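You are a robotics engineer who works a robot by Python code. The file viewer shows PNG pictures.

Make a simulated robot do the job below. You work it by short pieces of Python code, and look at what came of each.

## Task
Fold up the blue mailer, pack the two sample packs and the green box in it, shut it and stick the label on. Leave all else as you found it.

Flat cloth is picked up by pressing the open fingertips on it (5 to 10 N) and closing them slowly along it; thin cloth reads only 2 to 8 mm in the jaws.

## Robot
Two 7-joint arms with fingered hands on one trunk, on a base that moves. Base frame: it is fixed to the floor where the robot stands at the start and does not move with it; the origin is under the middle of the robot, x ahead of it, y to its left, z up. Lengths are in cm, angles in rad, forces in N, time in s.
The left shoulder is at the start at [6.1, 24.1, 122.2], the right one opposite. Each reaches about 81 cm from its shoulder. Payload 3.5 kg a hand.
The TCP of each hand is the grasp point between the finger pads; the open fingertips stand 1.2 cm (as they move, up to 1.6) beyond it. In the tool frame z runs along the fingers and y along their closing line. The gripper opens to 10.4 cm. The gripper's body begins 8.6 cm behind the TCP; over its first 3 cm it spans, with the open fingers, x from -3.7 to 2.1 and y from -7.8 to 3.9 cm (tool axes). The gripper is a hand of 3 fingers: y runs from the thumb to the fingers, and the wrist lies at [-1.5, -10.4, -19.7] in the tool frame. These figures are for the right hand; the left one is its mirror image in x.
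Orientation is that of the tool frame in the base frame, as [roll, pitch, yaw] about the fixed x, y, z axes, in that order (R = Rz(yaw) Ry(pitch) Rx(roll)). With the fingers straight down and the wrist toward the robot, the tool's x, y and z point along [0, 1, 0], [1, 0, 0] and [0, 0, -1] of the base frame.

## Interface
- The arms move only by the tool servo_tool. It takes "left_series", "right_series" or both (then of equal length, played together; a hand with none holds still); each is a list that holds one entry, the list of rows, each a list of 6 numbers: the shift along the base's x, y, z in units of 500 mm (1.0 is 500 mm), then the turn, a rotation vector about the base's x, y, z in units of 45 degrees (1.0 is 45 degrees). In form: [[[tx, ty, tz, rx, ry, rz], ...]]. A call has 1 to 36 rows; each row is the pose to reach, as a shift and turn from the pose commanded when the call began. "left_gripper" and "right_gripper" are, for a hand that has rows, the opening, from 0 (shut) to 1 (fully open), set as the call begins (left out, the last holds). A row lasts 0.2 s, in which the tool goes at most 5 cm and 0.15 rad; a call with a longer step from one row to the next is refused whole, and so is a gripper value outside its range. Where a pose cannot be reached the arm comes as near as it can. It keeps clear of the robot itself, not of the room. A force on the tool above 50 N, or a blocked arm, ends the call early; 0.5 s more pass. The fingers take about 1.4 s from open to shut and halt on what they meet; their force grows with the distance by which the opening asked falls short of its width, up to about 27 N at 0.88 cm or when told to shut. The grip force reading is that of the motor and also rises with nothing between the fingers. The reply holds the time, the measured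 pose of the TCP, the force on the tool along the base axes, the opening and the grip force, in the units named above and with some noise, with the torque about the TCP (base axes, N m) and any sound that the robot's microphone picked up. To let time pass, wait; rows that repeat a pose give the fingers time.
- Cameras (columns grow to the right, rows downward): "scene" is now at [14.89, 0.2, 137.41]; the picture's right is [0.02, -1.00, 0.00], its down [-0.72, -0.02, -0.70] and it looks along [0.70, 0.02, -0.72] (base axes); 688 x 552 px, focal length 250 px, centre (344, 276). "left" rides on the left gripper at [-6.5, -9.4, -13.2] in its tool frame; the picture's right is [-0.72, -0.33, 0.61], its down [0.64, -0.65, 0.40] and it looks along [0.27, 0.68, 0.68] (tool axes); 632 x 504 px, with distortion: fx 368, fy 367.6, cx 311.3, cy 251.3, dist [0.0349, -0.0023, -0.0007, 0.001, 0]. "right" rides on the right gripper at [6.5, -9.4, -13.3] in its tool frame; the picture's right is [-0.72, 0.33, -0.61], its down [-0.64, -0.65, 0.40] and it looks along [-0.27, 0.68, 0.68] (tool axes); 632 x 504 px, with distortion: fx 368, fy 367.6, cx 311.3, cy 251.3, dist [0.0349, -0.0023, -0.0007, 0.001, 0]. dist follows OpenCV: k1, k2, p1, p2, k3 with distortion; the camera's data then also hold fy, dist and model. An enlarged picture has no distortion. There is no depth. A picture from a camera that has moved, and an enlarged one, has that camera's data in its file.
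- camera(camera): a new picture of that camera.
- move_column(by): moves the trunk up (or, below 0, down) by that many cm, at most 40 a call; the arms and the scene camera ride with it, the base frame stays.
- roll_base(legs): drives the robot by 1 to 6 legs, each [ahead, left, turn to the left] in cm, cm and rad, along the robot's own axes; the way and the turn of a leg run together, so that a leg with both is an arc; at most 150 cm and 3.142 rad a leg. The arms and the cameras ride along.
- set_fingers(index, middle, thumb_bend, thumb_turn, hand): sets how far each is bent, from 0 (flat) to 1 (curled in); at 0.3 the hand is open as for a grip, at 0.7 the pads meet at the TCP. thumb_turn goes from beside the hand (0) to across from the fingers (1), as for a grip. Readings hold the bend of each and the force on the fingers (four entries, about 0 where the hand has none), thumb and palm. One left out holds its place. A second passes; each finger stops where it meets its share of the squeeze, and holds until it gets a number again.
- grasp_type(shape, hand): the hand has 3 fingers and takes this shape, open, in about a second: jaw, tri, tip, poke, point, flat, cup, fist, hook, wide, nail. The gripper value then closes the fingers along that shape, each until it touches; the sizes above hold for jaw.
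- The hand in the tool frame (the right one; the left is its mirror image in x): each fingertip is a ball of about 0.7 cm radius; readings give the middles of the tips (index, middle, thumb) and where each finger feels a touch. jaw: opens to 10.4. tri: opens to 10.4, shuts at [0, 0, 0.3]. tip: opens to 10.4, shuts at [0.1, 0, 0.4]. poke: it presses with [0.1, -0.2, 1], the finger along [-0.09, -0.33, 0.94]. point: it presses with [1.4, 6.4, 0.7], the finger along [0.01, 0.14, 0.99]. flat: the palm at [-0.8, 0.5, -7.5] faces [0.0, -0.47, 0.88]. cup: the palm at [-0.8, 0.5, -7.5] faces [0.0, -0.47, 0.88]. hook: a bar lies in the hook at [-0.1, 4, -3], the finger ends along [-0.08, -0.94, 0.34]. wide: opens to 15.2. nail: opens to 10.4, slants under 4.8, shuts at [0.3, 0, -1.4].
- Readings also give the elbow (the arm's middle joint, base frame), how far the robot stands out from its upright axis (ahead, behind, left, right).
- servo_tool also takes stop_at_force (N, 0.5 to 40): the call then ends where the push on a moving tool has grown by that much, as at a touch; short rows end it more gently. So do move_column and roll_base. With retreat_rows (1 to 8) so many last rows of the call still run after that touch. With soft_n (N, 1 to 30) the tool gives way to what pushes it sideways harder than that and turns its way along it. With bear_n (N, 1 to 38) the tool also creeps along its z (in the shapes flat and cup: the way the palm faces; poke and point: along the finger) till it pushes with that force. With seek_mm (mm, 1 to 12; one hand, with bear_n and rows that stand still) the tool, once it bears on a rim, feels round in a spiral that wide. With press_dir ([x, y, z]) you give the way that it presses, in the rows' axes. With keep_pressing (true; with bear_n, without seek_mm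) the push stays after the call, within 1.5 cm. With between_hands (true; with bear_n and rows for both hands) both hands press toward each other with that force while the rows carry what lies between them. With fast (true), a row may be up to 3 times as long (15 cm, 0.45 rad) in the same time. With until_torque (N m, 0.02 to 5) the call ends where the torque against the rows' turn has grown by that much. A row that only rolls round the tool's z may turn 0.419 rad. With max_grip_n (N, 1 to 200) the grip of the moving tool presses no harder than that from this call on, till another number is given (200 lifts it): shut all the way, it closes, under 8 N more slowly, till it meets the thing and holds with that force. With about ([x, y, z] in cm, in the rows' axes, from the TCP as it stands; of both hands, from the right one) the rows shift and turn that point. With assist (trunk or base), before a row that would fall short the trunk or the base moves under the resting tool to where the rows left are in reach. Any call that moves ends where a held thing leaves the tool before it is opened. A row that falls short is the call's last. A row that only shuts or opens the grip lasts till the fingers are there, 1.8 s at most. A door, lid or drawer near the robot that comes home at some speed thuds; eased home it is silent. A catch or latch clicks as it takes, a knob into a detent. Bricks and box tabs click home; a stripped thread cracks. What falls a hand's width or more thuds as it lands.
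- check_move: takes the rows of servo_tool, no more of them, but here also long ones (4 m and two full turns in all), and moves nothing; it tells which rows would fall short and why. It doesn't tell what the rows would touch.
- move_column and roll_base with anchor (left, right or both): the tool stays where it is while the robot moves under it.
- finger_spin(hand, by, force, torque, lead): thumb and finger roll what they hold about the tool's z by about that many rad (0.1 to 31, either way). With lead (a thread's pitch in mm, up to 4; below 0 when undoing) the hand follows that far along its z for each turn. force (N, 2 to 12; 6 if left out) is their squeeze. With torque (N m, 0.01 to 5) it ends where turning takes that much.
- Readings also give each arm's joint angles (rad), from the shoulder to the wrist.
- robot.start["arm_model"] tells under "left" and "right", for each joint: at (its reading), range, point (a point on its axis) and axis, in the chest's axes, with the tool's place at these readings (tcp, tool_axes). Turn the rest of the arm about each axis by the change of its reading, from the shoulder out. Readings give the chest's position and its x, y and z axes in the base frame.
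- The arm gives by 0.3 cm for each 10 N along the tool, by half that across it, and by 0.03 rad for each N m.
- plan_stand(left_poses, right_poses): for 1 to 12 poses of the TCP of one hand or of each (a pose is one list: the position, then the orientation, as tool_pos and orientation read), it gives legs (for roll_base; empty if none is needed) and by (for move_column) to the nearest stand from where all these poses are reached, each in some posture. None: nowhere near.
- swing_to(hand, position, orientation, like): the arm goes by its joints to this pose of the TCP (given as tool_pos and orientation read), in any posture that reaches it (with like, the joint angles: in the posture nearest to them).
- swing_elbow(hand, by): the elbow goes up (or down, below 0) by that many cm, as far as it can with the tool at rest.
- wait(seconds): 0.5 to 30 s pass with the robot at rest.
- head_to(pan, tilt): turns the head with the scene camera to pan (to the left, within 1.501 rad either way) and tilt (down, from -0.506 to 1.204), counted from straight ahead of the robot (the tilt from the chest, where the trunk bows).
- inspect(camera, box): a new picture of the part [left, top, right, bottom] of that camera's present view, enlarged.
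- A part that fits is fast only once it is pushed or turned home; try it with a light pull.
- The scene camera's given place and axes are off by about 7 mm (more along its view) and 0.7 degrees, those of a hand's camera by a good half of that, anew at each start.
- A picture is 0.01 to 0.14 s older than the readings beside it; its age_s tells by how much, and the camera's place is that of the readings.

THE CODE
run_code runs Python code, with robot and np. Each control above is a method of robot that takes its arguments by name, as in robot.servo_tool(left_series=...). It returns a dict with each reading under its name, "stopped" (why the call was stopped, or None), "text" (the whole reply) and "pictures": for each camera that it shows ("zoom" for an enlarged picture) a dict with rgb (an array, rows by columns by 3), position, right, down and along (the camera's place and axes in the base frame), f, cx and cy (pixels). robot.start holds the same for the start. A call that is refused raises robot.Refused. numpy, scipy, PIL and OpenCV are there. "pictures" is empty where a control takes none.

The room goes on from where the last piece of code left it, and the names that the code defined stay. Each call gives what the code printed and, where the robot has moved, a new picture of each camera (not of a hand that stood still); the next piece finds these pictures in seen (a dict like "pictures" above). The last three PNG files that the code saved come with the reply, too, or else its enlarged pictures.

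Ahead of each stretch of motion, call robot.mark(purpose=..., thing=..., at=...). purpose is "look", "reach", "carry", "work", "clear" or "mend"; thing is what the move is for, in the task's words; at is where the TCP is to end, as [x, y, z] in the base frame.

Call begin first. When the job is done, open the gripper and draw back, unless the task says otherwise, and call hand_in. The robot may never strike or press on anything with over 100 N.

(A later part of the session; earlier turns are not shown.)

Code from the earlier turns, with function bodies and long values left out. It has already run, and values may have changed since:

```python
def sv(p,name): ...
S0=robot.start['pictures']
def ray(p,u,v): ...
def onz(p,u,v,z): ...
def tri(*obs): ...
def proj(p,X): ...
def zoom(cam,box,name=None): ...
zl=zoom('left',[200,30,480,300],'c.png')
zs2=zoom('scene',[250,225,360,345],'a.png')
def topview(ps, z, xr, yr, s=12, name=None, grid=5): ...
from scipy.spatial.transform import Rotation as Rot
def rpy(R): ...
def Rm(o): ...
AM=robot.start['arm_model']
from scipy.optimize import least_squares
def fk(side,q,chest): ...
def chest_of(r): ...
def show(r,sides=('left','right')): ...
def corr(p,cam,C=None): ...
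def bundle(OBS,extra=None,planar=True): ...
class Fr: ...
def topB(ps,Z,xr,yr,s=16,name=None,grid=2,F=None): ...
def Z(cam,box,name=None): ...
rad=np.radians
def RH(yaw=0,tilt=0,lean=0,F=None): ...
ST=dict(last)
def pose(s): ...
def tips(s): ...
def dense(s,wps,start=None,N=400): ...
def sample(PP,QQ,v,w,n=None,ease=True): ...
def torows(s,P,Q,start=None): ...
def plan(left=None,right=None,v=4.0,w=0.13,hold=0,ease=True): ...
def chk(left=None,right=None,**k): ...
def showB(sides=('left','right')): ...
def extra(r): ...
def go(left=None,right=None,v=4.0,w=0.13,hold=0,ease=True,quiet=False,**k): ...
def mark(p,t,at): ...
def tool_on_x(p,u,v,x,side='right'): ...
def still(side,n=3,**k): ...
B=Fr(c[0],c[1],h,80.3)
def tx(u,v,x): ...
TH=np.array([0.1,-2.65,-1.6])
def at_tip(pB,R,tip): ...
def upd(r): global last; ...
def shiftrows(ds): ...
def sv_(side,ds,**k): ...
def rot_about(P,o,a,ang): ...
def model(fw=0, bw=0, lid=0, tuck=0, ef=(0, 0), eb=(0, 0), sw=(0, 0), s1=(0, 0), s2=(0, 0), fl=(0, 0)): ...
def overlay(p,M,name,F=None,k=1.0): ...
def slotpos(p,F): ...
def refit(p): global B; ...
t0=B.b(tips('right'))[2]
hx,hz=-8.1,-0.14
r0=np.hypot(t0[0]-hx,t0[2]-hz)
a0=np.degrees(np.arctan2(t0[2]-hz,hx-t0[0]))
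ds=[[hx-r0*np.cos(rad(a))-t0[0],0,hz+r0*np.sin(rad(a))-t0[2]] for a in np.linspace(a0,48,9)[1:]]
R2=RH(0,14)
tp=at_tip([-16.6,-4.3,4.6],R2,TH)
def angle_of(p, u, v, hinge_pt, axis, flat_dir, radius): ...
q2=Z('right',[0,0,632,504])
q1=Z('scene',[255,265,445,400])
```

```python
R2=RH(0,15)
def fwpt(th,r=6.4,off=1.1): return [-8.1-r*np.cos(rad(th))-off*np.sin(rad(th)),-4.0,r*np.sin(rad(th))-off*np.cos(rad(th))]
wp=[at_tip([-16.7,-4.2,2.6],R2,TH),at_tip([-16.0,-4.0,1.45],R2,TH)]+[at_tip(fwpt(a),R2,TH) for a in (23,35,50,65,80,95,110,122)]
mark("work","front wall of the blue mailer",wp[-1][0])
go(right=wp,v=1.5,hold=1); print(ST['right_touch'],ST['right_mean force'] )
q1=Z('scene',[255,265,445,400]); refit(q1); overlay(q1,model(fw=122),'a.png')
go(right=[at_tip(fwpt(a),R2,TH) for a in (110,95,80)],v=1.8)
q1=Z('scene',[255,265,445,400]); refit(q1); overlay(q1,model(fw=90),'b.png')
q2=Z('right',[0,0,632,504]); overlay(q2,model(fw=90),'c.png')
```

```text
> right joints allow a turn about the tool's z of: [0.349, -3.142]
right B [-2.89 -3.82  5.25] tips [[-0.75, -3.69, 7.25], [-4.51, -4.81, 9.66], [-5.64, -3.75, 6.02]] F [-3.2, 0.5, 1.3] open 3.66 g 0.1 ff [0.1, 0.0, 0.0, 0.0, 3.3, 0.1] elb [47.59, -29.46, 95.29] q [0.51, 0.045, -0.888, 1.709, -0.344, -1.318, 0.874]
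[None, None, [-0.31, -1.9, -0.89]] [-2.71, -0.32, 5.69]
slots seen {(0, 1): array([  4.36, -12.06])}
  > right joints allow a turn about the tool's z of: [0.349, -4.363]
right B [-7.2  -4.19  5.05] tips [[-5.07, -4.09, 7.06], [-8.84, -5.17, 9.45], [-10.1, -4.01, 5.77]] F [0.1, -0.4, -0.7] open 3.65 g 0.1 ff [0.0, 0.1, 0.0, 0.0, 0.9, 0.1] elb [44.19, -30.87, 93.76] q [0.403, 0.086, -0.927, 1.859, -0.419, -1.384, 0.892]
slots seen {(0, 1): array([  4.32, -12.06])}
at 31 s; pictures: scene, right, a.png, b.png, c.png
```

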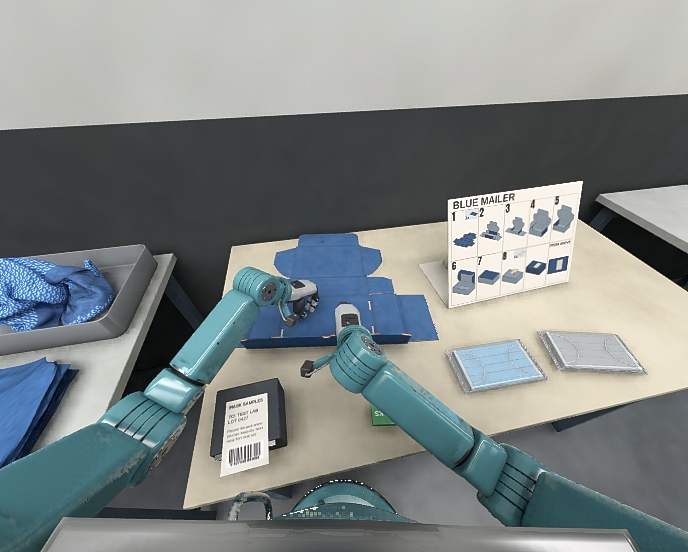

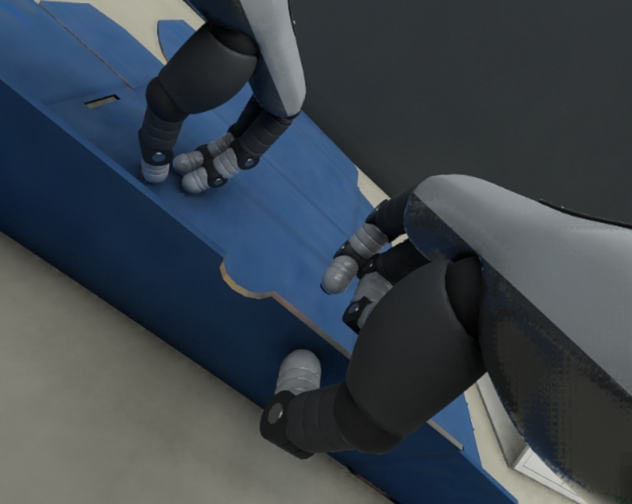

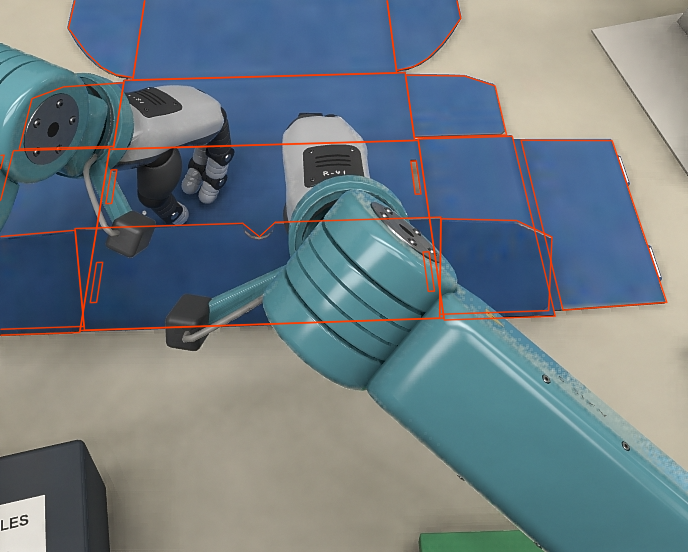

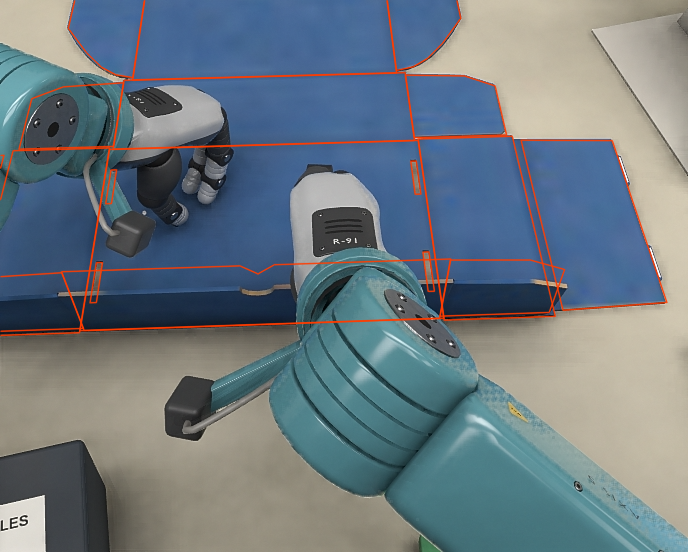

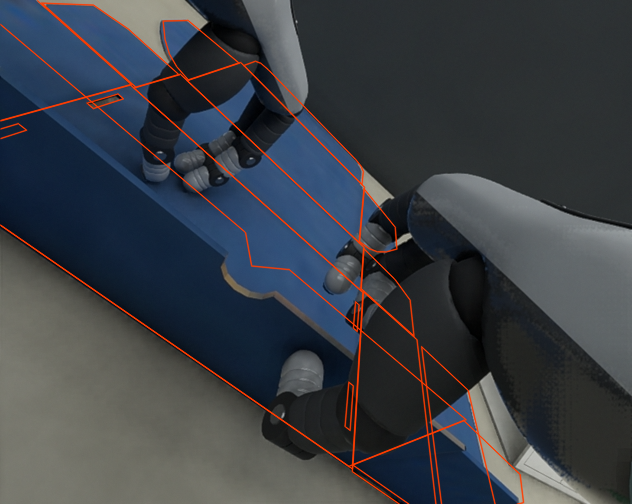

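```python
wp=[at_tip(fwpt(a,6.4,1.05),R2,TH) for a in (95,110,125,142)]
mark("work","front wall of the blue mailer",at_tip(fwpt(160,6.4,1.05),R2,TH)[0])
go(right=wp,v=1.8); print(ST['right_touch'],ST['left_finger forces'])
if ST['right_finger forces'][4]<6:
    go(right=[at_tip(fwpt(a,6.4,1.0),R2,TH) for a in (151,160)],v=0.9,hold=2,stop_at_force=6); print(ST['right_touch'],ST['right_mean force'],ST['left_finger forces'],ST['left_touch'])
q2=Z('right',[0,0,632,504]); overlay(q2,model(fw=160),'c.png')
```

```text
> right joints allow a turn about the tool's z of: [0.524, -2.618]
right B [-0.88 -4.14  4.27] tips [[1.26, -4.01, 6.26], [-2.48, -5.14, 8.69], [-3.82, -3.98, 5.02]] F [-8.9, -2.1, 5.9] open 3.86 g 0.1 ff [0.0, 0.0, 0.0, 0.0, 9.6, 0.0] elb [48.02, -29.06, 95.65] q [0.543, 0.033, -0.864, 1.613, -0.316, -1.251, 0.871]
[None, None, [-0.21, -2.19, -0.79]] [2.1, 0.0, 0.0, 0.0, 18.7, 0.0]
at 33 s; pictures: scene, right, left, c.png
```

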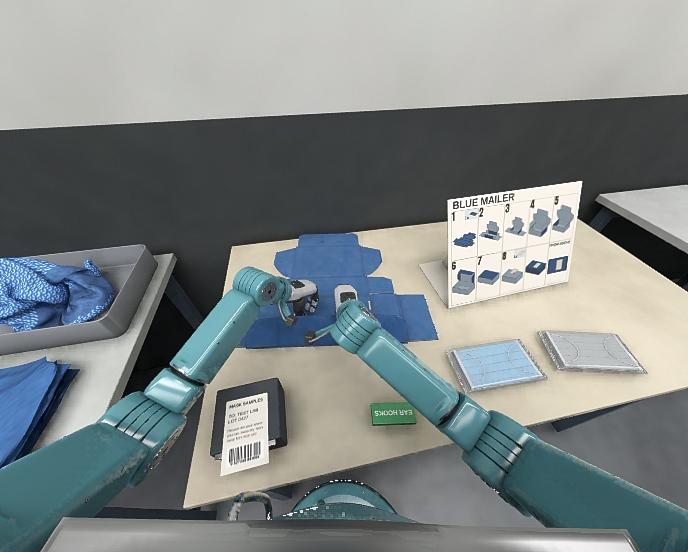

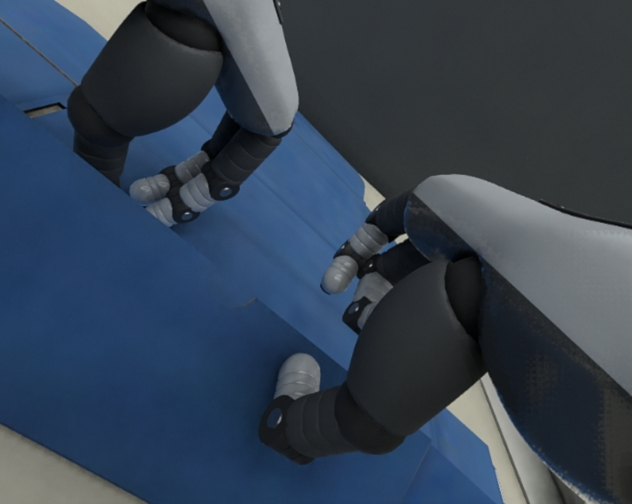

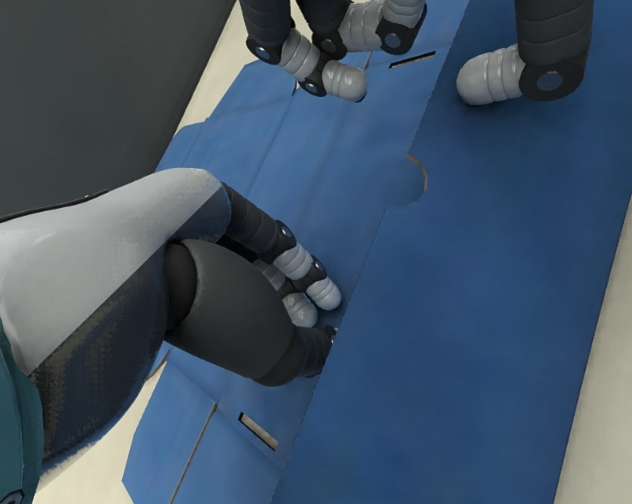

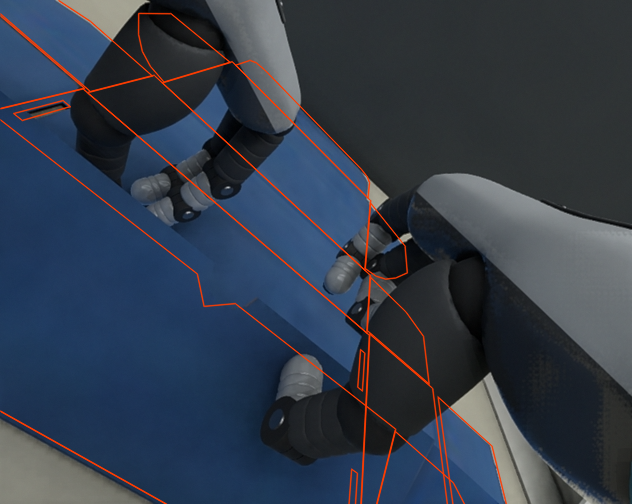

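```python
r=upd(robot.wait(seconds=1.5)); showB(); print(ST['right_mean force'])
q1=Z('scene',[255,265,445,400]); overlay(q1,model(fw=135),'c.png')
wp=[at_tip(fwpt(a),R2,TH) for a in (125,110,95,80,62)]
mark("clear","front wall of the blue mailer",wp[-1][0])
go(right=wp,v=2.0)
q1=Z('scene',[255,265,445,400]); refit(q1); overlay(q1,model(fw=80),'a.png')
q2=Z('right',[0,0,632,504]); overlay(q2,model(fw=80),'b.png')
```

```text
left B [1.95 5.81 1.26] tips [[2.64, 4.52, 0.92], [3.68, 5.88, 0.86], [0.86, 6.65, 1.06]] F [5.1, 0.5, 19.7] open 1.38 g 0.1 ff [1.7, 0.0, 0.1, 0.1, 17.1, 0.0] elb [47.21, 23.14, 97.08] q [0.588, 0.229, -0.499, 1.492, 0.492, -1.157, -0.124]
right B [-0.89 -4.09  4.24] tips [[1.25, -3.95, 6.23], [-2.5, -5.09, 8.66], [-3.91, -3.97, 5.06]] F [-9.0, -0.8, 5.1] open 3.76 g 0.2 ff [0.0, 0.1, 0.0, 0.0, 9.7, 0.0] elb [48.02, -29.06, 95.65] q [0.541, 0.033, -0.864, 1.613, -0.316, -1.251, 0.873]
[-8.43, -1.82, 4.88]
  > right joints allow a turn about the tool's z of: [0.349, -4.538]
right B [-8.74 -4.04  3.97] tips [[-6.61, -3.93, 5.98], [-10.39, -5.03, 8.37], [-11.68, -3.9, 4.71]] F [0.6, -0.4, 0.3] open 3.7 g 0.1 ff [0.1, 0.0, 0.0, 0.0, 0.0, 0.0] elb [43.37, -31.16, 93.33] q [0.361, 0.103, -0.955, 1.878, -0.456, -1.375, 0.922]
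slots [(0, -1), (0, 1), (1, -1)] shift [ 0.01 -0.01] deg 0.051851425941481566 res 0.010708419743021835
[79.82  0.14 80.3 ] 5.911451076125913
at 36 s; pictures: scene, right, c.png, a.png, b.png
```

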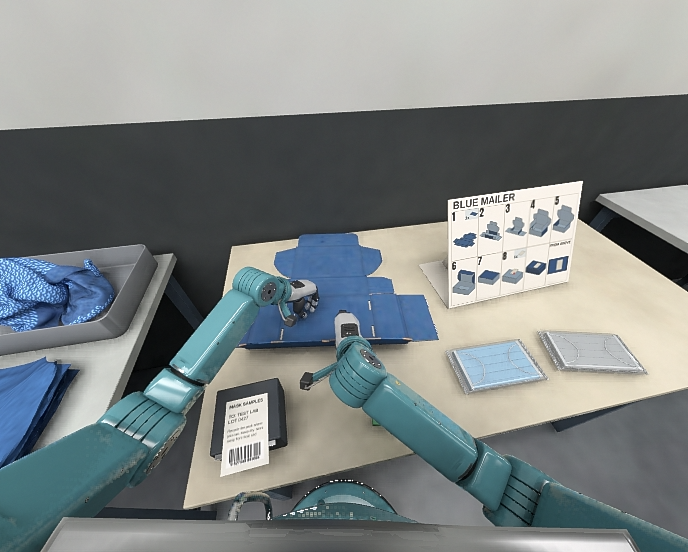

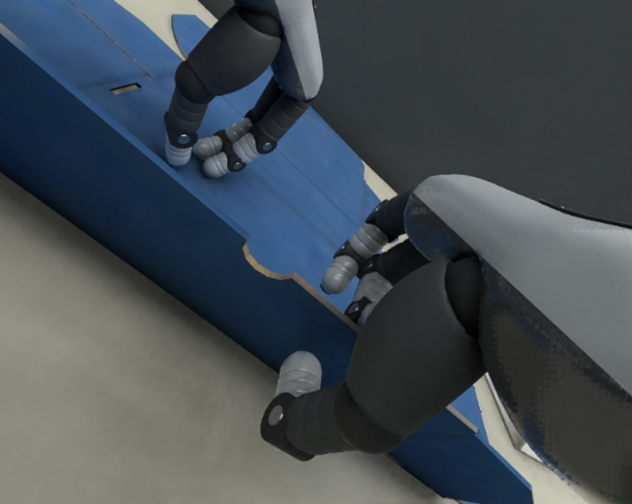

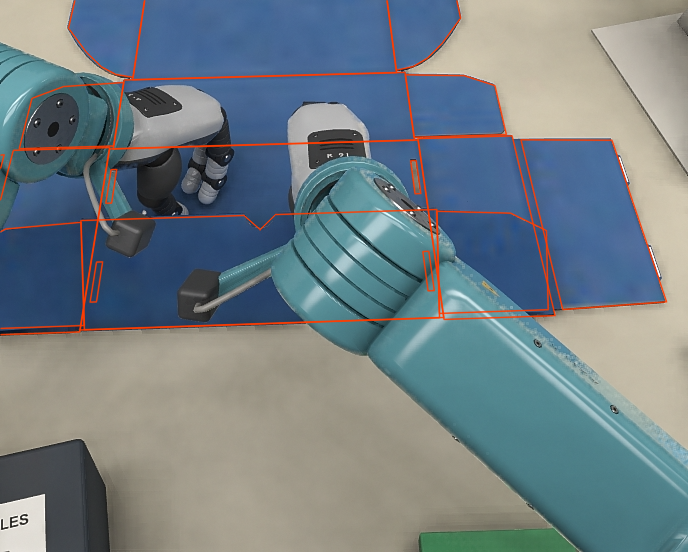

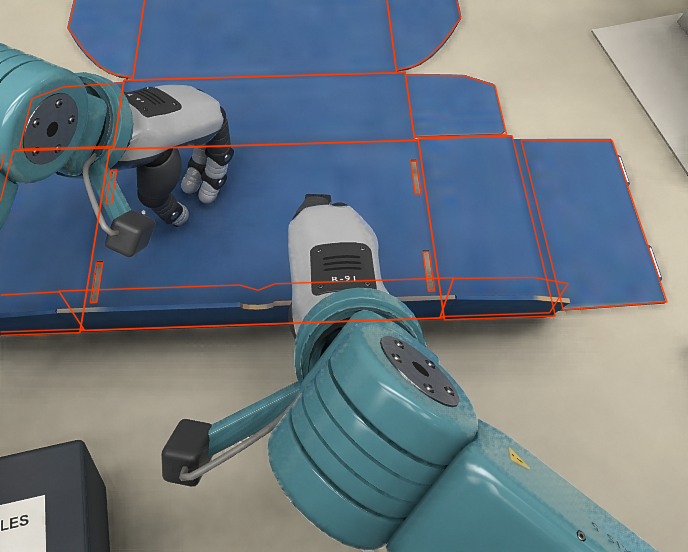

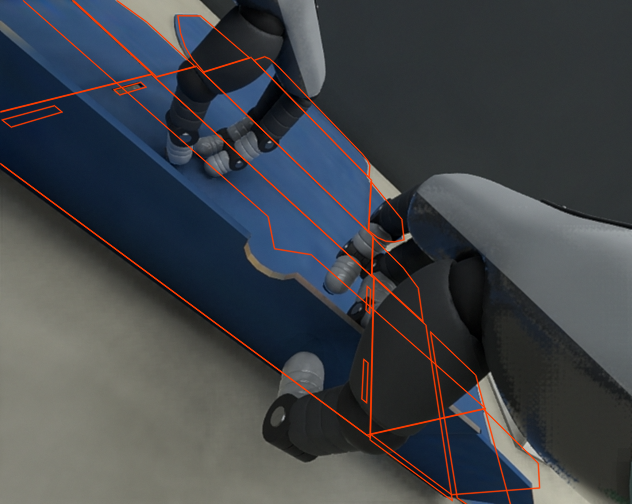

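```python
zd=Z('scene',[175,365,315,510],'a.png')
zs2c=corr(zs2,'scene'); zlc=corr(zl,'left')
zc=Z('scene',[405,170,600,320],'b.png')
sc=corr(seen['scene'],'scene')
for n,uv in dict(tblFL=(184,511),tblBL=(231,246),tblF2=(688,387)).items(): print(n,B.b(onz(sc,*uv,80.0)),onz(sc,*uv,80.0))
s0=corr(S0['scene'],'scene')
print('card BL',B.b(tri((s0,440,246),(sc,451,308))[0]),'TL',B.b(tri((s0,436,156),(sc,448,199))[0]),'TR',B.b(tri((s0,539,142),(sc,584,180))[0]))
print('left table corner',tri((s0,210,217),(sc,176,254)),'bin',tri((s0,190,205),(sc,145,244)),'shirt',tri((s0,155,293),(sc,79,370)))
print('disp top far L',tri((zs2c,199,309),(zlc,197,330)),'far R',tri((zs2c,400,269),(zlc,329,155)),'near R',tri((zs2c,438,413),(zlc,486,197)))
```

```text
tblFL [-37.64  24.03  -0.3 ] [39.9  20.16 80.  ]
tblBL [33.38 35.57 -0.3 ] [109.36  38.96  80.  ]
tblF2 [-21.3  -81.43  -0.3 ] [ 67.02 -83.05  80.  ]
card BL [  3.01 -35.42  -0.87] TL [ 17.47 -31.5   25.76] TR [ 25.12 -72.02  26.46]
left table corner (array([105.25,  58.19,  78.7 ]), [0.08, 0.08]) bin (array([98.51, 59.56, 88.43]), [0.09, 0.09]) shirt (array([61.86, 57.41, 80.05]), [0.08, 0.08])
disp top far L (array([56.14, 18.74, 87.96]), [0.07, 0.07]) far R (array([60.21,  7.91, 87.15]), [0.13, 0.13]) near R (array([49.5 ,  4.82, 87.63]), [0.06, 0.06])
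at 36 s; pictures: a.png, b.png
```

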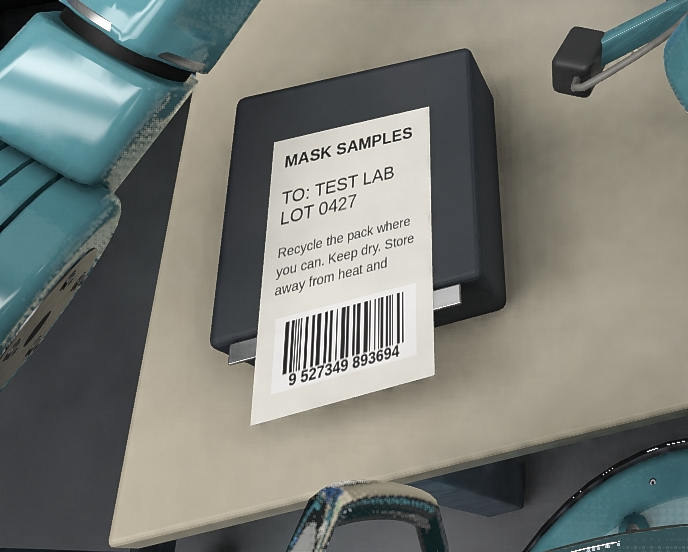

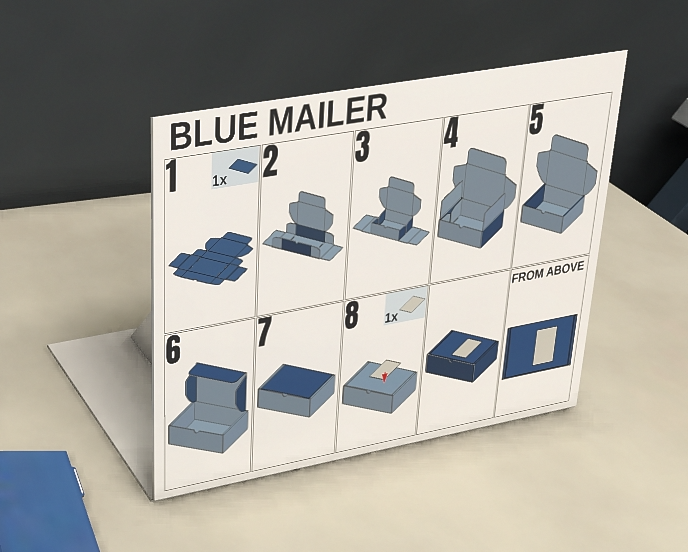

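```python
def ik(side,p,R,q0,chest=None,wq=0.02):
    chest=chest or chest_of(ST); lo,hi=np.array(AM[side]['range']).T
    def res(q):
        t,Rt,_=fk(side,q,chest)
        return np.r_[t-p,25*Rot.from_matrix(Rt@R.T).as_rotvec(),wq*25*(q-q0)]
    s=least_squares(res,np.clip(q0,lo+.021,hi-.021),bounds=(lo+.02,hi-.02))
    t,Rt,pts=fk(side,s.x,chest)
    return s.x,np.linalg.norm(t-p),np.degrees(Rot.from_matrix(Rt@R.T).magnitude()),pts
def ikpath(side,wps,chest=None,F=None,q=None):
    F=F or B; q=np.array(ST[side+'_joint angles']) if q is None else q; R=None
    for w_ in wps:
        R=w_[1] if len(w_)>1 and w_[1] is not None else R
        for _ in range(3): q,e,ea,pts=ik(side,w_[0],R,q,chest)
        print('tcp',F.b(w_[0]).round(1),'err %.1f %.0f'%(e,ea),'q',q.round(2),'elb',F.b(pts[3]).round(0),'wr',F.b(pts[5]).round(0),'d %.0f'%np.linalg.norm(pts[5]-pts[1]))
    return q
o=B.w([-6,2,0]); B2=Fr(o[0],o[1],B.h,80.3)
PL=np.array([-1.4,6.3,-0.05]); PR=PL*[-1,1,1]
def tipF(F,pB,R,tip): return (F.w(pB)-R@tip,R)
def bwpt(th,r,Y,off=1.05): return [8.1+r*np.cos(rad(th))+off*np.sin(rad(th)),Y,r*np.sin(rad(th))-off*np.cos(rad(th))]
wps=[tipF(B2,bwpt(a,15.5,15.8),RH(0,0,l),PL) for a,l in((12,-65),(30,-68),(60,-72),(90,-72),(115,-68),(135,-65))]
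ikpath('left',wps,F=B2)
cp,cR=chest_of(ST); print('lower 6'); ikpath('left',wps,(cp+[0,0,-6],cR),F=B2)
chk(left=[(B.w([0,10,14]),RH(-20,0,-20))]+wps);
```

```text
tcp [17.2 16.3  0.9] err 1.0 2 q [ 0.95  0.26  0.32  0.2   1.34 -1.05 -0.67] elb [-16.  27.  25.] wr [ 5. 34.  9.] d 58
tcp [15.7 16.3  5.5] err 0.0 0 q [ 0.78  0.24  0.31  0.64  1.33 -1.17 -0.37] elb [-20.  27.  21.] wr [ 5. 35. 12.] d 57
tcp [10.5 16.2 11.6] err 0.0 0 q [ 0.5   0.2   0.34  1.26  1.32 -1.28  0.01] elb [-26.  26.  16.] wr [ 0. 35. 16.] d 50
tcp [ 2.9 16.2 14.2] err 0.0 0 q [ 0.25  0.17  0.41  1.68  1.34 -1.35  0.2 ] elb [-33.  26.  13.] wr [-8. 35. 19.] d 43
tcp [-3.8 16.3 13.2] err 0.0 0 q [ 0.04  0.14  0.47  1.93  1.34 -1.38  0.21] elb [-40.  25.  12.] wr [-14.  35.  19.] d 38
tcp [-8.4 16.3 10.4] err 0.0 0 q [-0.12  0.1   0.5   2.02  1.35 -1.37  0.11] elb [-44.  24.  12.] wr [-19.  35.  17.] d 36
lower 6
tcp [17.2 16.3  0.9] err 0.0 0 q [ 0.81  0.25  0.25  0.66  1.3  -1.14 -0.31] elb [-19.  27.  16.] wr [ 7. 35.  8.] d 57
tcp [15.7 16.3  5.5] err 0.0 0 q [ 0.7   0.25  0.25  0.98  1.29 -1.21 -0.08] elb [-21.  27.  13.] wr [ 5. 35. 12.] d 54
tcp [10.5 16.2 11.6] err 0.0 0 q [ 0.51  0.24  0.31  1.44  1.3  -1.31  0.22] elb [-26.  27.  10.] wr [ 0. 35. 16.] d 47
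tcp [ 2.9 16.2 14.2] err 0.0 0 q [ 0.29  0.23  0.39  1.83  1.33 -1.38  0.4 ] elb [-32.  27.   8.] wr [-8. 35. 19.] d 40
tcp [-3.8 16.3 13.2] err 0.0 0 q [ 0.09  0.21  0.47  2.07  1.34 -1.42  0.42] elb [-38.  27.   7.] wr [-14.  35.  19.] d 35
tcp [-8.4 16.3 10.4] err 0.0 0 q [-0.08  0.16  0.52  2.18  1.35 -1.42  0.33] elb [-43.  26.   6.] wr [-19.  35.  17.] d 32
21 rows: left hand would fall short: row 11, 12 (row 11: the arm is stretched; short by 1.1 cm and 0.052 rad; another posture of the arm reaches the last pose; with assist the robot looks for a place from which the rows are in reach)
left fingertips at the last pose, as now bent (base frame): [[64.6, 16.5, 89.7], [64.4, 17.2, 88.2], [61.8, 16.6, 89.2]]
at 36 s; pictures: scene
```

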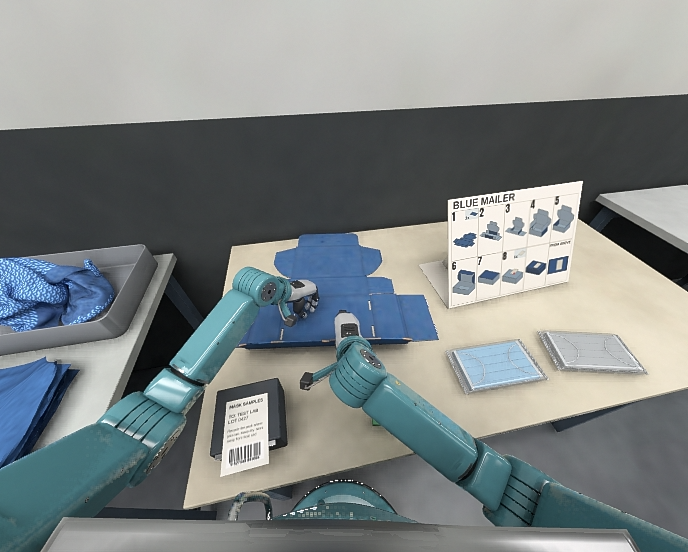

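```python
PN=np.array([0.2,0,-1.4])
R2=RH(0,16)
tp=at_tip([-8.1-5.9*np.cos(rad(73))-0.13,-3.9,5.9*np.sin(rad(73))],R2,PN)
mark("reach","front wall of the blue mailer",tp[0])
go(right=[tp],v=1.0,hold=3,right_gripper=0.0,max_grip_n=14); print(ST['right_touch'],ST['right_fingertips'])
q2=Z('right',[130,150,450,480],'a.png')
```

```text
> right joints allow a turn about the tool's z of: [0.349, -4.712]
right B [-9.55 -4.17  4.22] tips [[-9.23, -3.79, 5.64], [-11.25, -5.17, 8.6], [-11.27, -3.8, 5.25]] F [-0.7, -0.1, -0.6] open 0.59 g 0.1 ff [0.0, 0.1, 0.0, 0.1, 0.4, 0.1] elb [42.5, -31.96, 93.19] q [0.342, 0.117, -0.965, 1.916, -0.473, -1.381, 0.92]
[None, None, [0.27, -0.61, -1.63]] [[0.38, 0.7, -1.28], [-0.99, -0.43, -4.68], [0.37, -1.37, -1.46]]
at 37 s; pictures: scene, right, a.png
```

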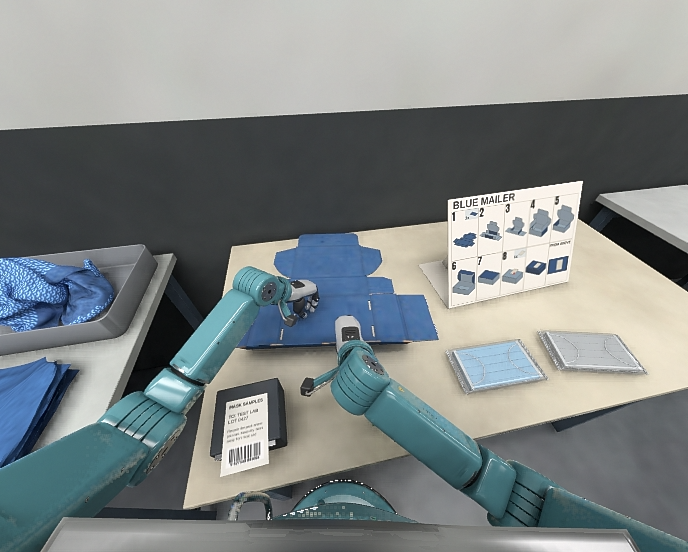

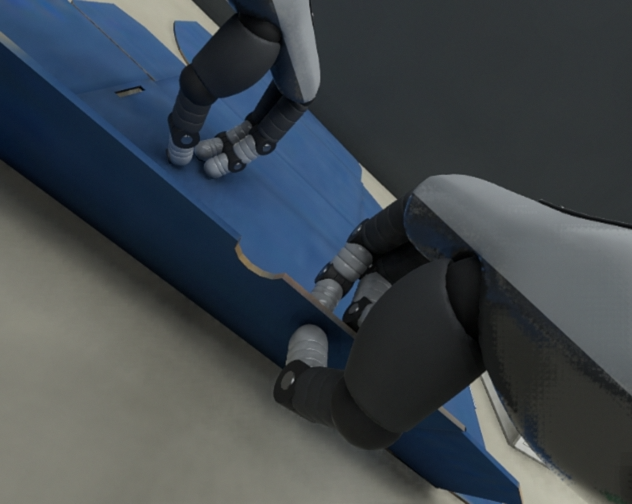

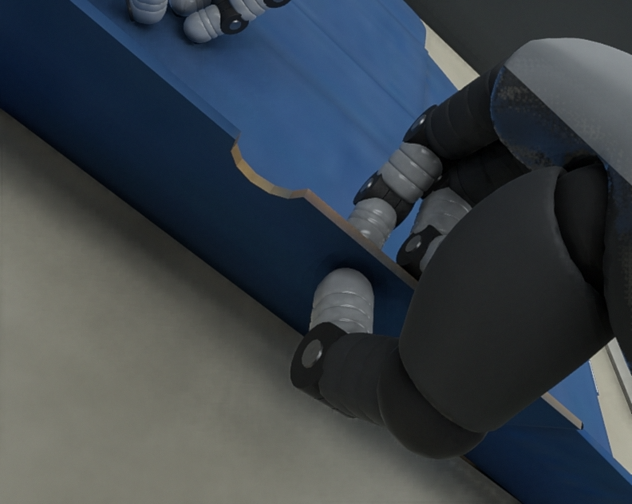

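```python
def RS(side,gam,pitch,roll,F=None):
    # finger pointing inward from that side; gam: turned forward, pitch: down, roll: palm turned up
    F=F or B; g=-1 if side=='left' else 1
    z=np.array([np.sin(rad(gam))*np.cos(rad(pitch)),g*np.cos(rad(gam))*np.cos(rad(pitch)),-np.sin(rad(pitch))])
    y0=np.array([np.cos(rad(gam)),-g*np.sin(rad(gam)),0]); dn=np.array([0,0,-1.]); dn=dn-z*(dn@z); dn/=np.linalg.norm(dn)
    y=np.cos(rad(roll))*y0+np.sin(rad(roll))*dn
    return F.R@np.stack([np.cross(y,z),y,z],1)
pre=[(B.w([2,8,10]),RH(-30,0,-8)),tipF(B2,[14,21,12],RS('left',22,45,40),PL),tipF(B2,[21,22,5],RS('left',20,12,58),PL)]
sw=[tipF(B2,[22.0,15.3,1.2],RS('left',20,10,58),PL)]+[tipF(B2,bwpt(a,r_,15.3),RS('left',g_,p_,ro),PL) for a,r_,g_,p_,ro in((25,14.5,14,10,45),(50,15.5,6,10,30),(75,16.5,0,12,15),(100,17.5,0,14,5),(120,18,0,16,0),(140,18.5,0,18,0))]
ikpath('left',pre+sw,F=B2)
chk(left=pre+sw);
```

```text
tcp [ 8.  6. 10.] err 0.0 0 q [ 0.66  0.27 -0.37  1.66  0.61 -1.42  0.04] elb [-22.  26.  18.] wr [ 1. 15. 29.] d 43
tcp [ 9.5 16.9 14.1] err 0.0 0 q [ 0.55 -0.03  0.19  1.87  0.07 -1.74  1.17] elb [-25.  19.  16.] wr [-3. 23. 32.] d 39
tcp [17.1 19.5  9.5] err 0.0 0 q [ 0.75  0.03  0.58  1.19  0.48 -1.48  1.13] elb [-20.  21.  19.] wr [ 5. 34. 21.] d 51
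tcp [18.  13.   5.7] err 0.0 0 q [ 0.73 -0.08  0.55  1.09  0.46 -1.3   1.11] elb [-21.  18.  19.] wr [ 5. 28. 17.] d 53
tcp [16.6 13.4  8.6] err 0.0 0 q [ 0.68 -0.06  0.54  1.21  0.6  -1.34  0.88] elb [-22.  18.  18.] wr [ 4. 29. 18.] d 51
tcp [12.8 14.3 13.1] err 0.0 0 q [ 0.61 -0.03  0.55  1.4   0.8  -1.47  0.64] elb [-24.  19.  17.] wr [ 1. 32. 20.] d 48
tcp [ 6.9 15.2 15.9] err 0.0 0 q [ 0.49 -0.02  0.58  1.6   1.   -1.59  0.43] elb [-27.  20.  15.] wr [-4. 34. 21.] d 45
tcp [-0.3 15.5 16.6] err 0.0 0 q [ 0.3  -0.08  0.66  1.87  1.15 -1.66  0.3 ] elb [-32.  19.  13.] wr [-11.  35.  21.] d 39
tcp [-6.3 15.6 14.8] err 0.0 0 q [ 0.14 -0.14  0.72  1.99  1.25 -1.69  0.16] elb [-37.  18.  12.] wr [-17.  35.  19.] d 36
tcp [-11.7  15.7  11.3] err 0.0 0 q [-0.02 -0.2   0.78  2.05  1.3  -1.71  0.03] elb [-42.  16.  12.] wr [-22.  35.  16.] d 35
35 rows: every row is in reach
left fingertips at the last pose, as now bent (base frame): [[61.3, 15.6, 90.8], [61.3, 16.1, 89.1], [58.6, 15.6, 90.2]]
at 37 s; pictures: scene
```

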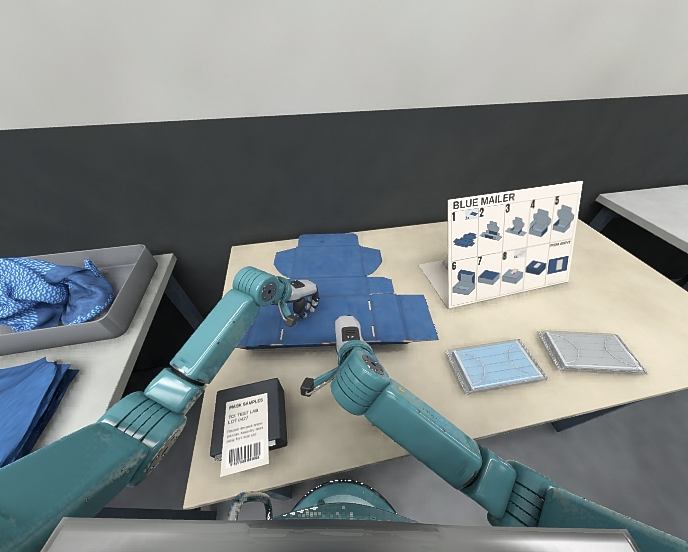

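```python
tp=tipF(B2,[20,22,9],RS('left',20,20,55),PL)
mark("reach","lid of the blue mailer",tp[0])
go(left=[(B.w([2.2,6.2,5]),RH(-36,0,0)),(B.w([4,11,11]),RH(-25,-10,-20)),tp],v=4.5,w=0.145)
r=upd(robot.grasp_type(shape="point",hand="left")); extra(r); showB(); print(ST['left_fingertips'],ST['left_bend'],ST['right_touch'])
```

```text
> left joints allow a turn about the tool's z of: [1.92, -1.047]
left B [ 9.72 21.24 11.83] tips [[10.95, 21.56, 11.08], [9.52, 21.36, 10.07], [9.12, 20.33, 12.82]] F [1.1, 0.4, 0.2] open 1.17 g 0.1 ff [0.1, 0.1, 0.1, 0.0, 0.0, 0.1] elb [48.19, 24.85, 98.34] q [0.63, 0.222, 0.211, 1.408, 0.658, -1.456, 1.412]
left B [ 9.72 21.27 11.83] tips [[13.75, 24.42, 7.63], [6.82, 25.5, 13.74], [11.84, 25.4, 11.03]] F [-0.7, -0.6, 0.5] open 0.01 g 0.1 ff [0.0, 0.1, 0.0, 0.0, 0.0, 0.0] elb [48.19, 24.85, 98.34] q [0.63, 0.222, 0.211, 1.408, 0.66, -1.454, 1.408]
right B [-9.55 -4.14  4.38] tips [[-9.61, -3.82, 5.82], [-11.46, -5.01, 10.05], [-10.93, -3.84, 5.56]] F [0.4, 0.3, 2.3] open 0.02 g 13.7 ff [13.2, 0.0, 0.0, 0.0, 11.9, 0.0] elb [42.71, -31.64, 93.28] q [0.344, 0.117, -0.967, 1.922, -0.475, -1.382, 0.918]
[[-1.4, 6.46, -0.11], [0.98, -0.87, -5.31], [-1.74, 3.42, -2.72]] [0.27, 0.97, 0.98, 0.62] [[0.04, -0.33, -0.9], None, [0.35, -0.6, -1.59]]
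at 43 s; pictures: scene, right, left
```

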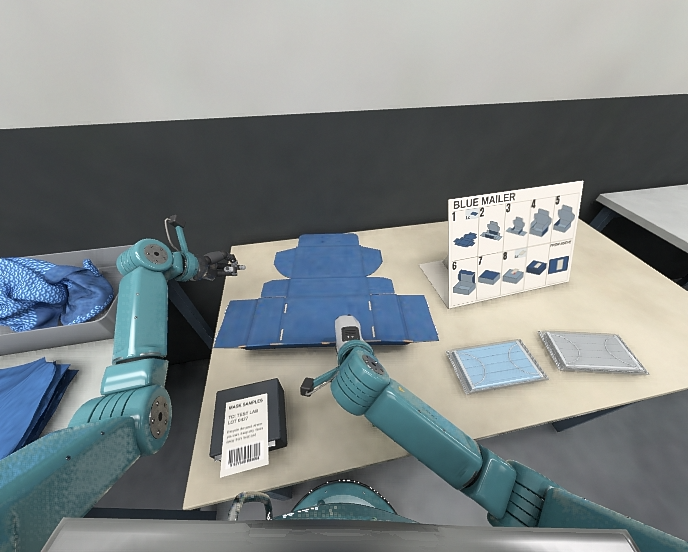

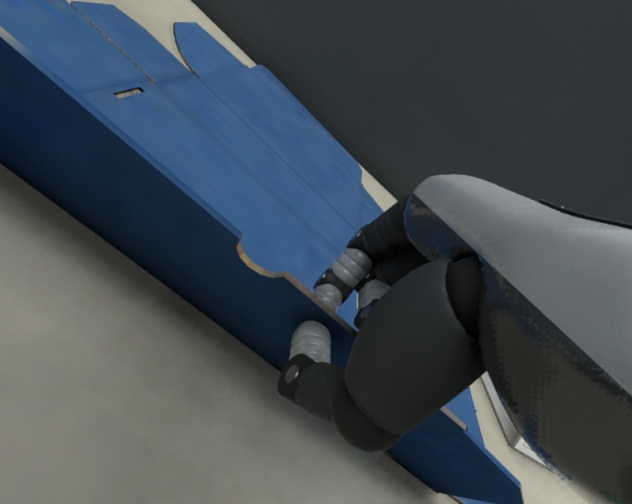

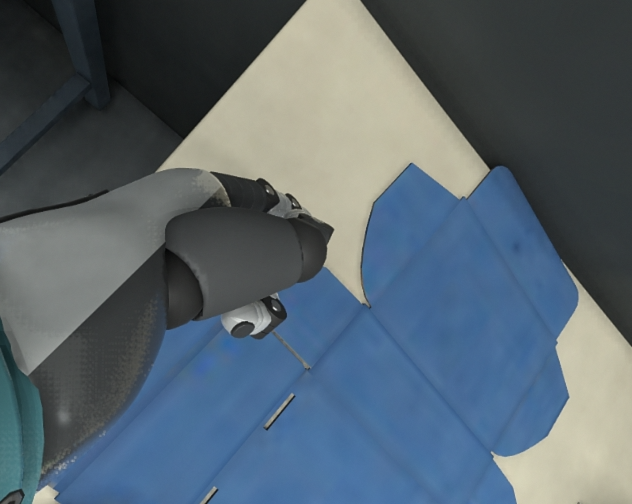

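```python
za=Z('scene',[160,215,270,305],'a.png'); zb_=Z('left',[150,140,400,360],'b.png'); zc_=Z('right',[0,0,200,160],'c.png')
pT,RT=pose('left')
for n,t in dict(idx=[-1.4,6.46,-0.11],tcp=[0,0,0],palm=[0.8,0.5,-7.5]).items(): print(n,proj(za,pT+RT@t),proj(zb_,pT+RT@t))
```

```text
idx [[510.24 316.06]] [[365.89 181.77]]
tcp [[532.35 308.62]] [[411.78 409.5 ]]
palm [[337.45 331.02]] [[ 80.63 279.58]]
at 43 s; pictures: a.png, b.png, c.png
```

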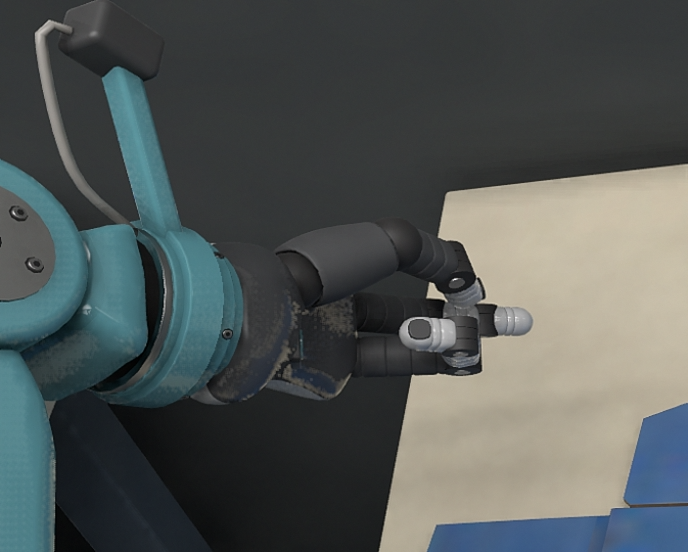

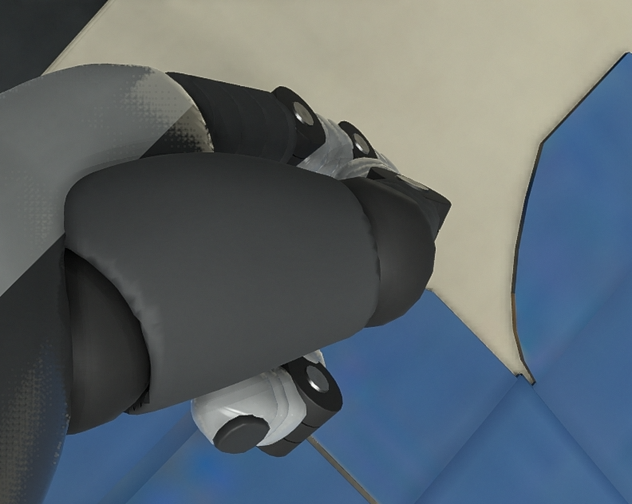

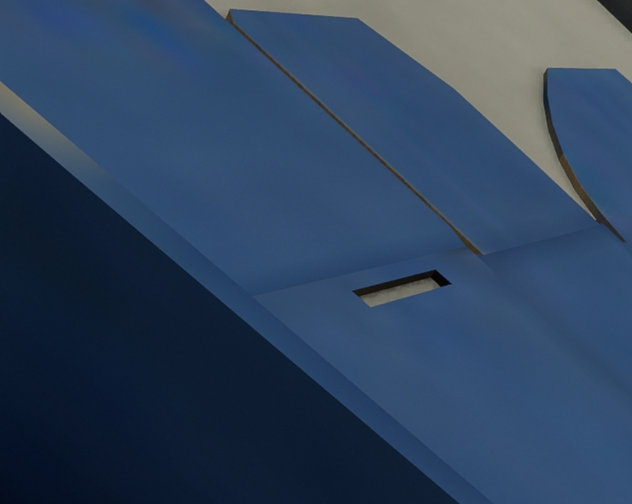

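```python
p0,Rg=pose('right'); p_grip=p0.copy()
tp=(p0+B.R@[-5,2,10.5],RH(0,10))
mark("carry","blue mailer",tp[0])
go(right=[(p0+B.R@[-0.5,0.2,2.5],RH(0,15)),tp],v=2.2); print(ST['right_touch'])
q1=Z('scene',[195,215,455,400],'a.png'); q3=Z('left',[250,120,632,424],'b.png')
```

```text
> right joints allow a turn about the tool's z of: [0.175, -4.712]
right B [-14.65  -2.17  14.95] tips [[-14.56, -1.85, 16.39], [-15.95, -3.04, 20.79], [-16.01, -1.87, 16.37]] F [0.2, -0.3, -0.4] open 0.02 g 14.5 ff [10.4, 0.0, 0.0, 0.0, 10.4, 0.0] elb [46.03, -26.9, 94.95] q [0.475, -0.04, -1.007, 2.185, -0.403, -1.901, 0.768]
[[0.18, -0.23, -1.12], None, [-0.05, -0.55, -1.01]]
at 45 s; pictures: scene, right, a.png, b.png
```

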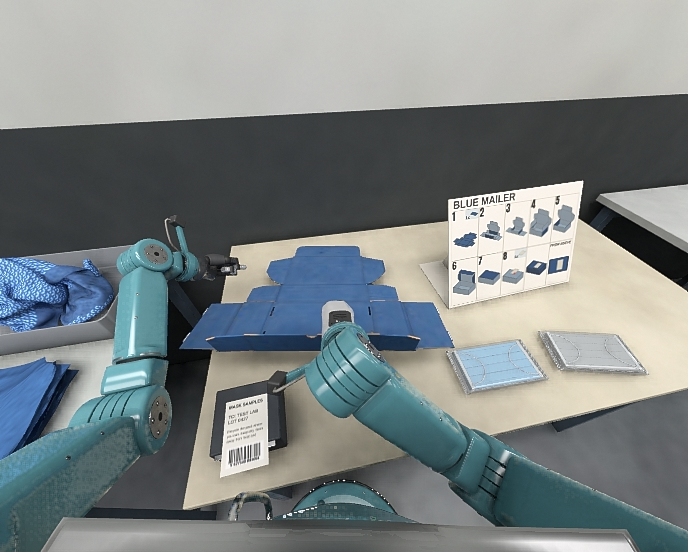

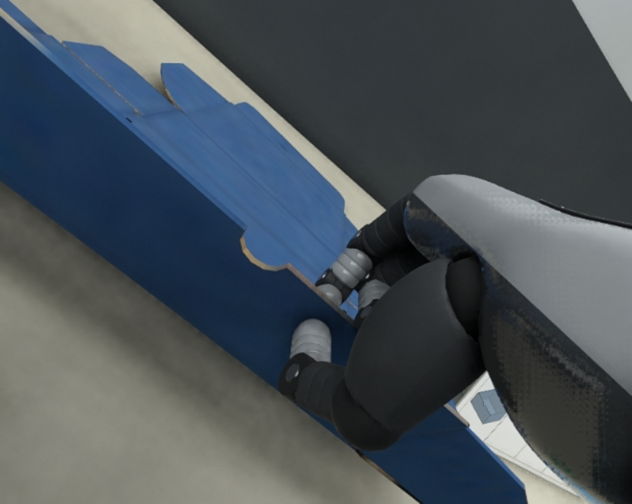

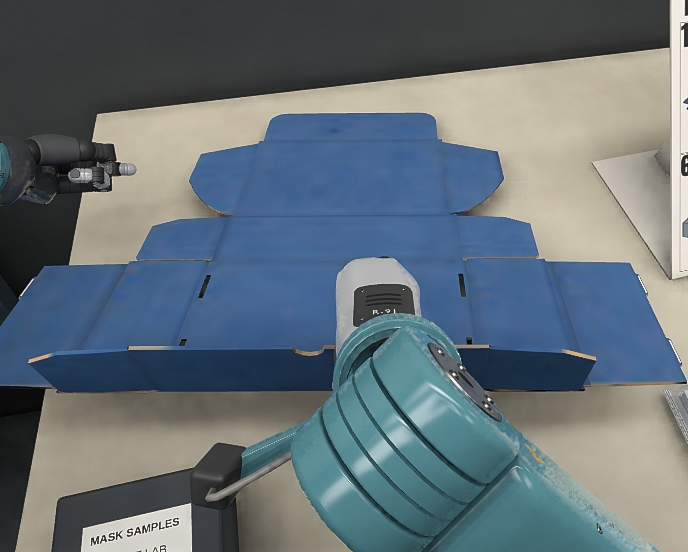

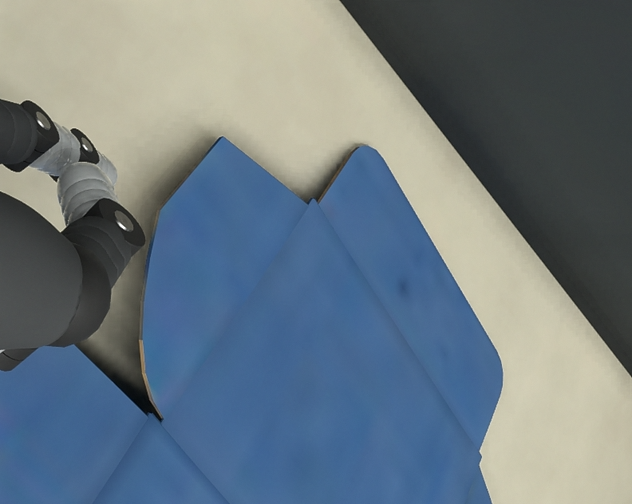

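```python
print(ST['left_fingertips'],ST['left_bend'])
for n,(a,b) in dict(flapfar=((201,153),(222,137)),flapnear=((189,181),(160,210)),lidcorner=((259,141),(313,199)),vertex=((224,217),(150,414)),earcham=((181,220),(74,345))).items():
    X,e=tri((q1,*a),(q3,*b)); print(n,B2.b(X),e)
for n,a in dict(tuckL=(283,114),tuckR=(424,113)).items(): print(n,B2.b(onz(q1,*a,80.3)))
```

```text
[[-1.41, 6.26, 0.0], [1.01, -0.74, -5.72], [-1.83, 3.08, -2.76]] [0.29, 1.0, 0.99, 0.87]
flapfar [28.59 16.83  1.59] [0.09, 0.09]
flapnear [22.89 17.07  2.46] [0.18, 0.18]
lidcorner [31.24  9.94  1.12] [0.16, 0.16]
vertex [15.57 11.57  4.12] [0.27, 0.27]
earcham [15.43 16.33  3.8 ] [0.13, 0.13]
tuckL [37.74  7.55  0.  ]
tuckR [ 37.22 -11.75   0.  ]
at 45 s; pictures: none, as the robot has not moved
```

```python
PL=np.array([-1.41,6.26,0.0]); PR=PL*[-1,1,1]
Rl=RS('left',18,9,61)
tp=tipF(B2,[22.3,14.6,0.85],Rl,PL)
mark("reach","lid of the blue mailer",tp[0])
go(left=[tipF(B2,[21.2,20.5,3.0],RS('left',19,12,60),PL),tipF(B2,[21.2,18.4,1.25],Rl,PL)],v=3.0)
go(left=[tp],v=0.5,stop_at_force=3); print(ST['left_touch'])
q1=Z('scene',[185,225,315,330],'a.png'); q3=Z('left',[200,100,520,360],'b.png')
```

```text
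> left joints allow a turn about the tool's z of: [1.396, -0.524]
left B [11.23 18.19  5.87] tips [[15.07, 20.22, 1.14], [8.32, 23.16, 6.92], [13.25, 22.01, 4.52]] F [-0.2, 0.0, 0.1] open 0.01 g 0.1 ff [0.0, 0.0, 0.0, 0.1, 0.1, 0.1] elb [49.64, 24.48, 99.03] q [0.677, 0.211, 0.175, 1.03, 0.873, -1.23, 1.271]
  > left joints allow a turn about the tool's z of: [1.222, -0.524]
left B [12.59 14.63  5.62] tips [[16.43, 16.67, 0.9], [9.67, 19.6, 6.67], [14.61, 18.45, 4.28]] F [0.4, 1.2, -0.6] open 0.01 g 0.1 ff [0.0, 0.1, 0.0, 0.0, 0.1, 0.1] elb [50.47, 23.63, 99.32] q [0.712, 0.176, 0.096, 0.986, 0.859, -1.157, 1.318]
None
at 48 s; pictures: scene, left, a.png, b.png
```

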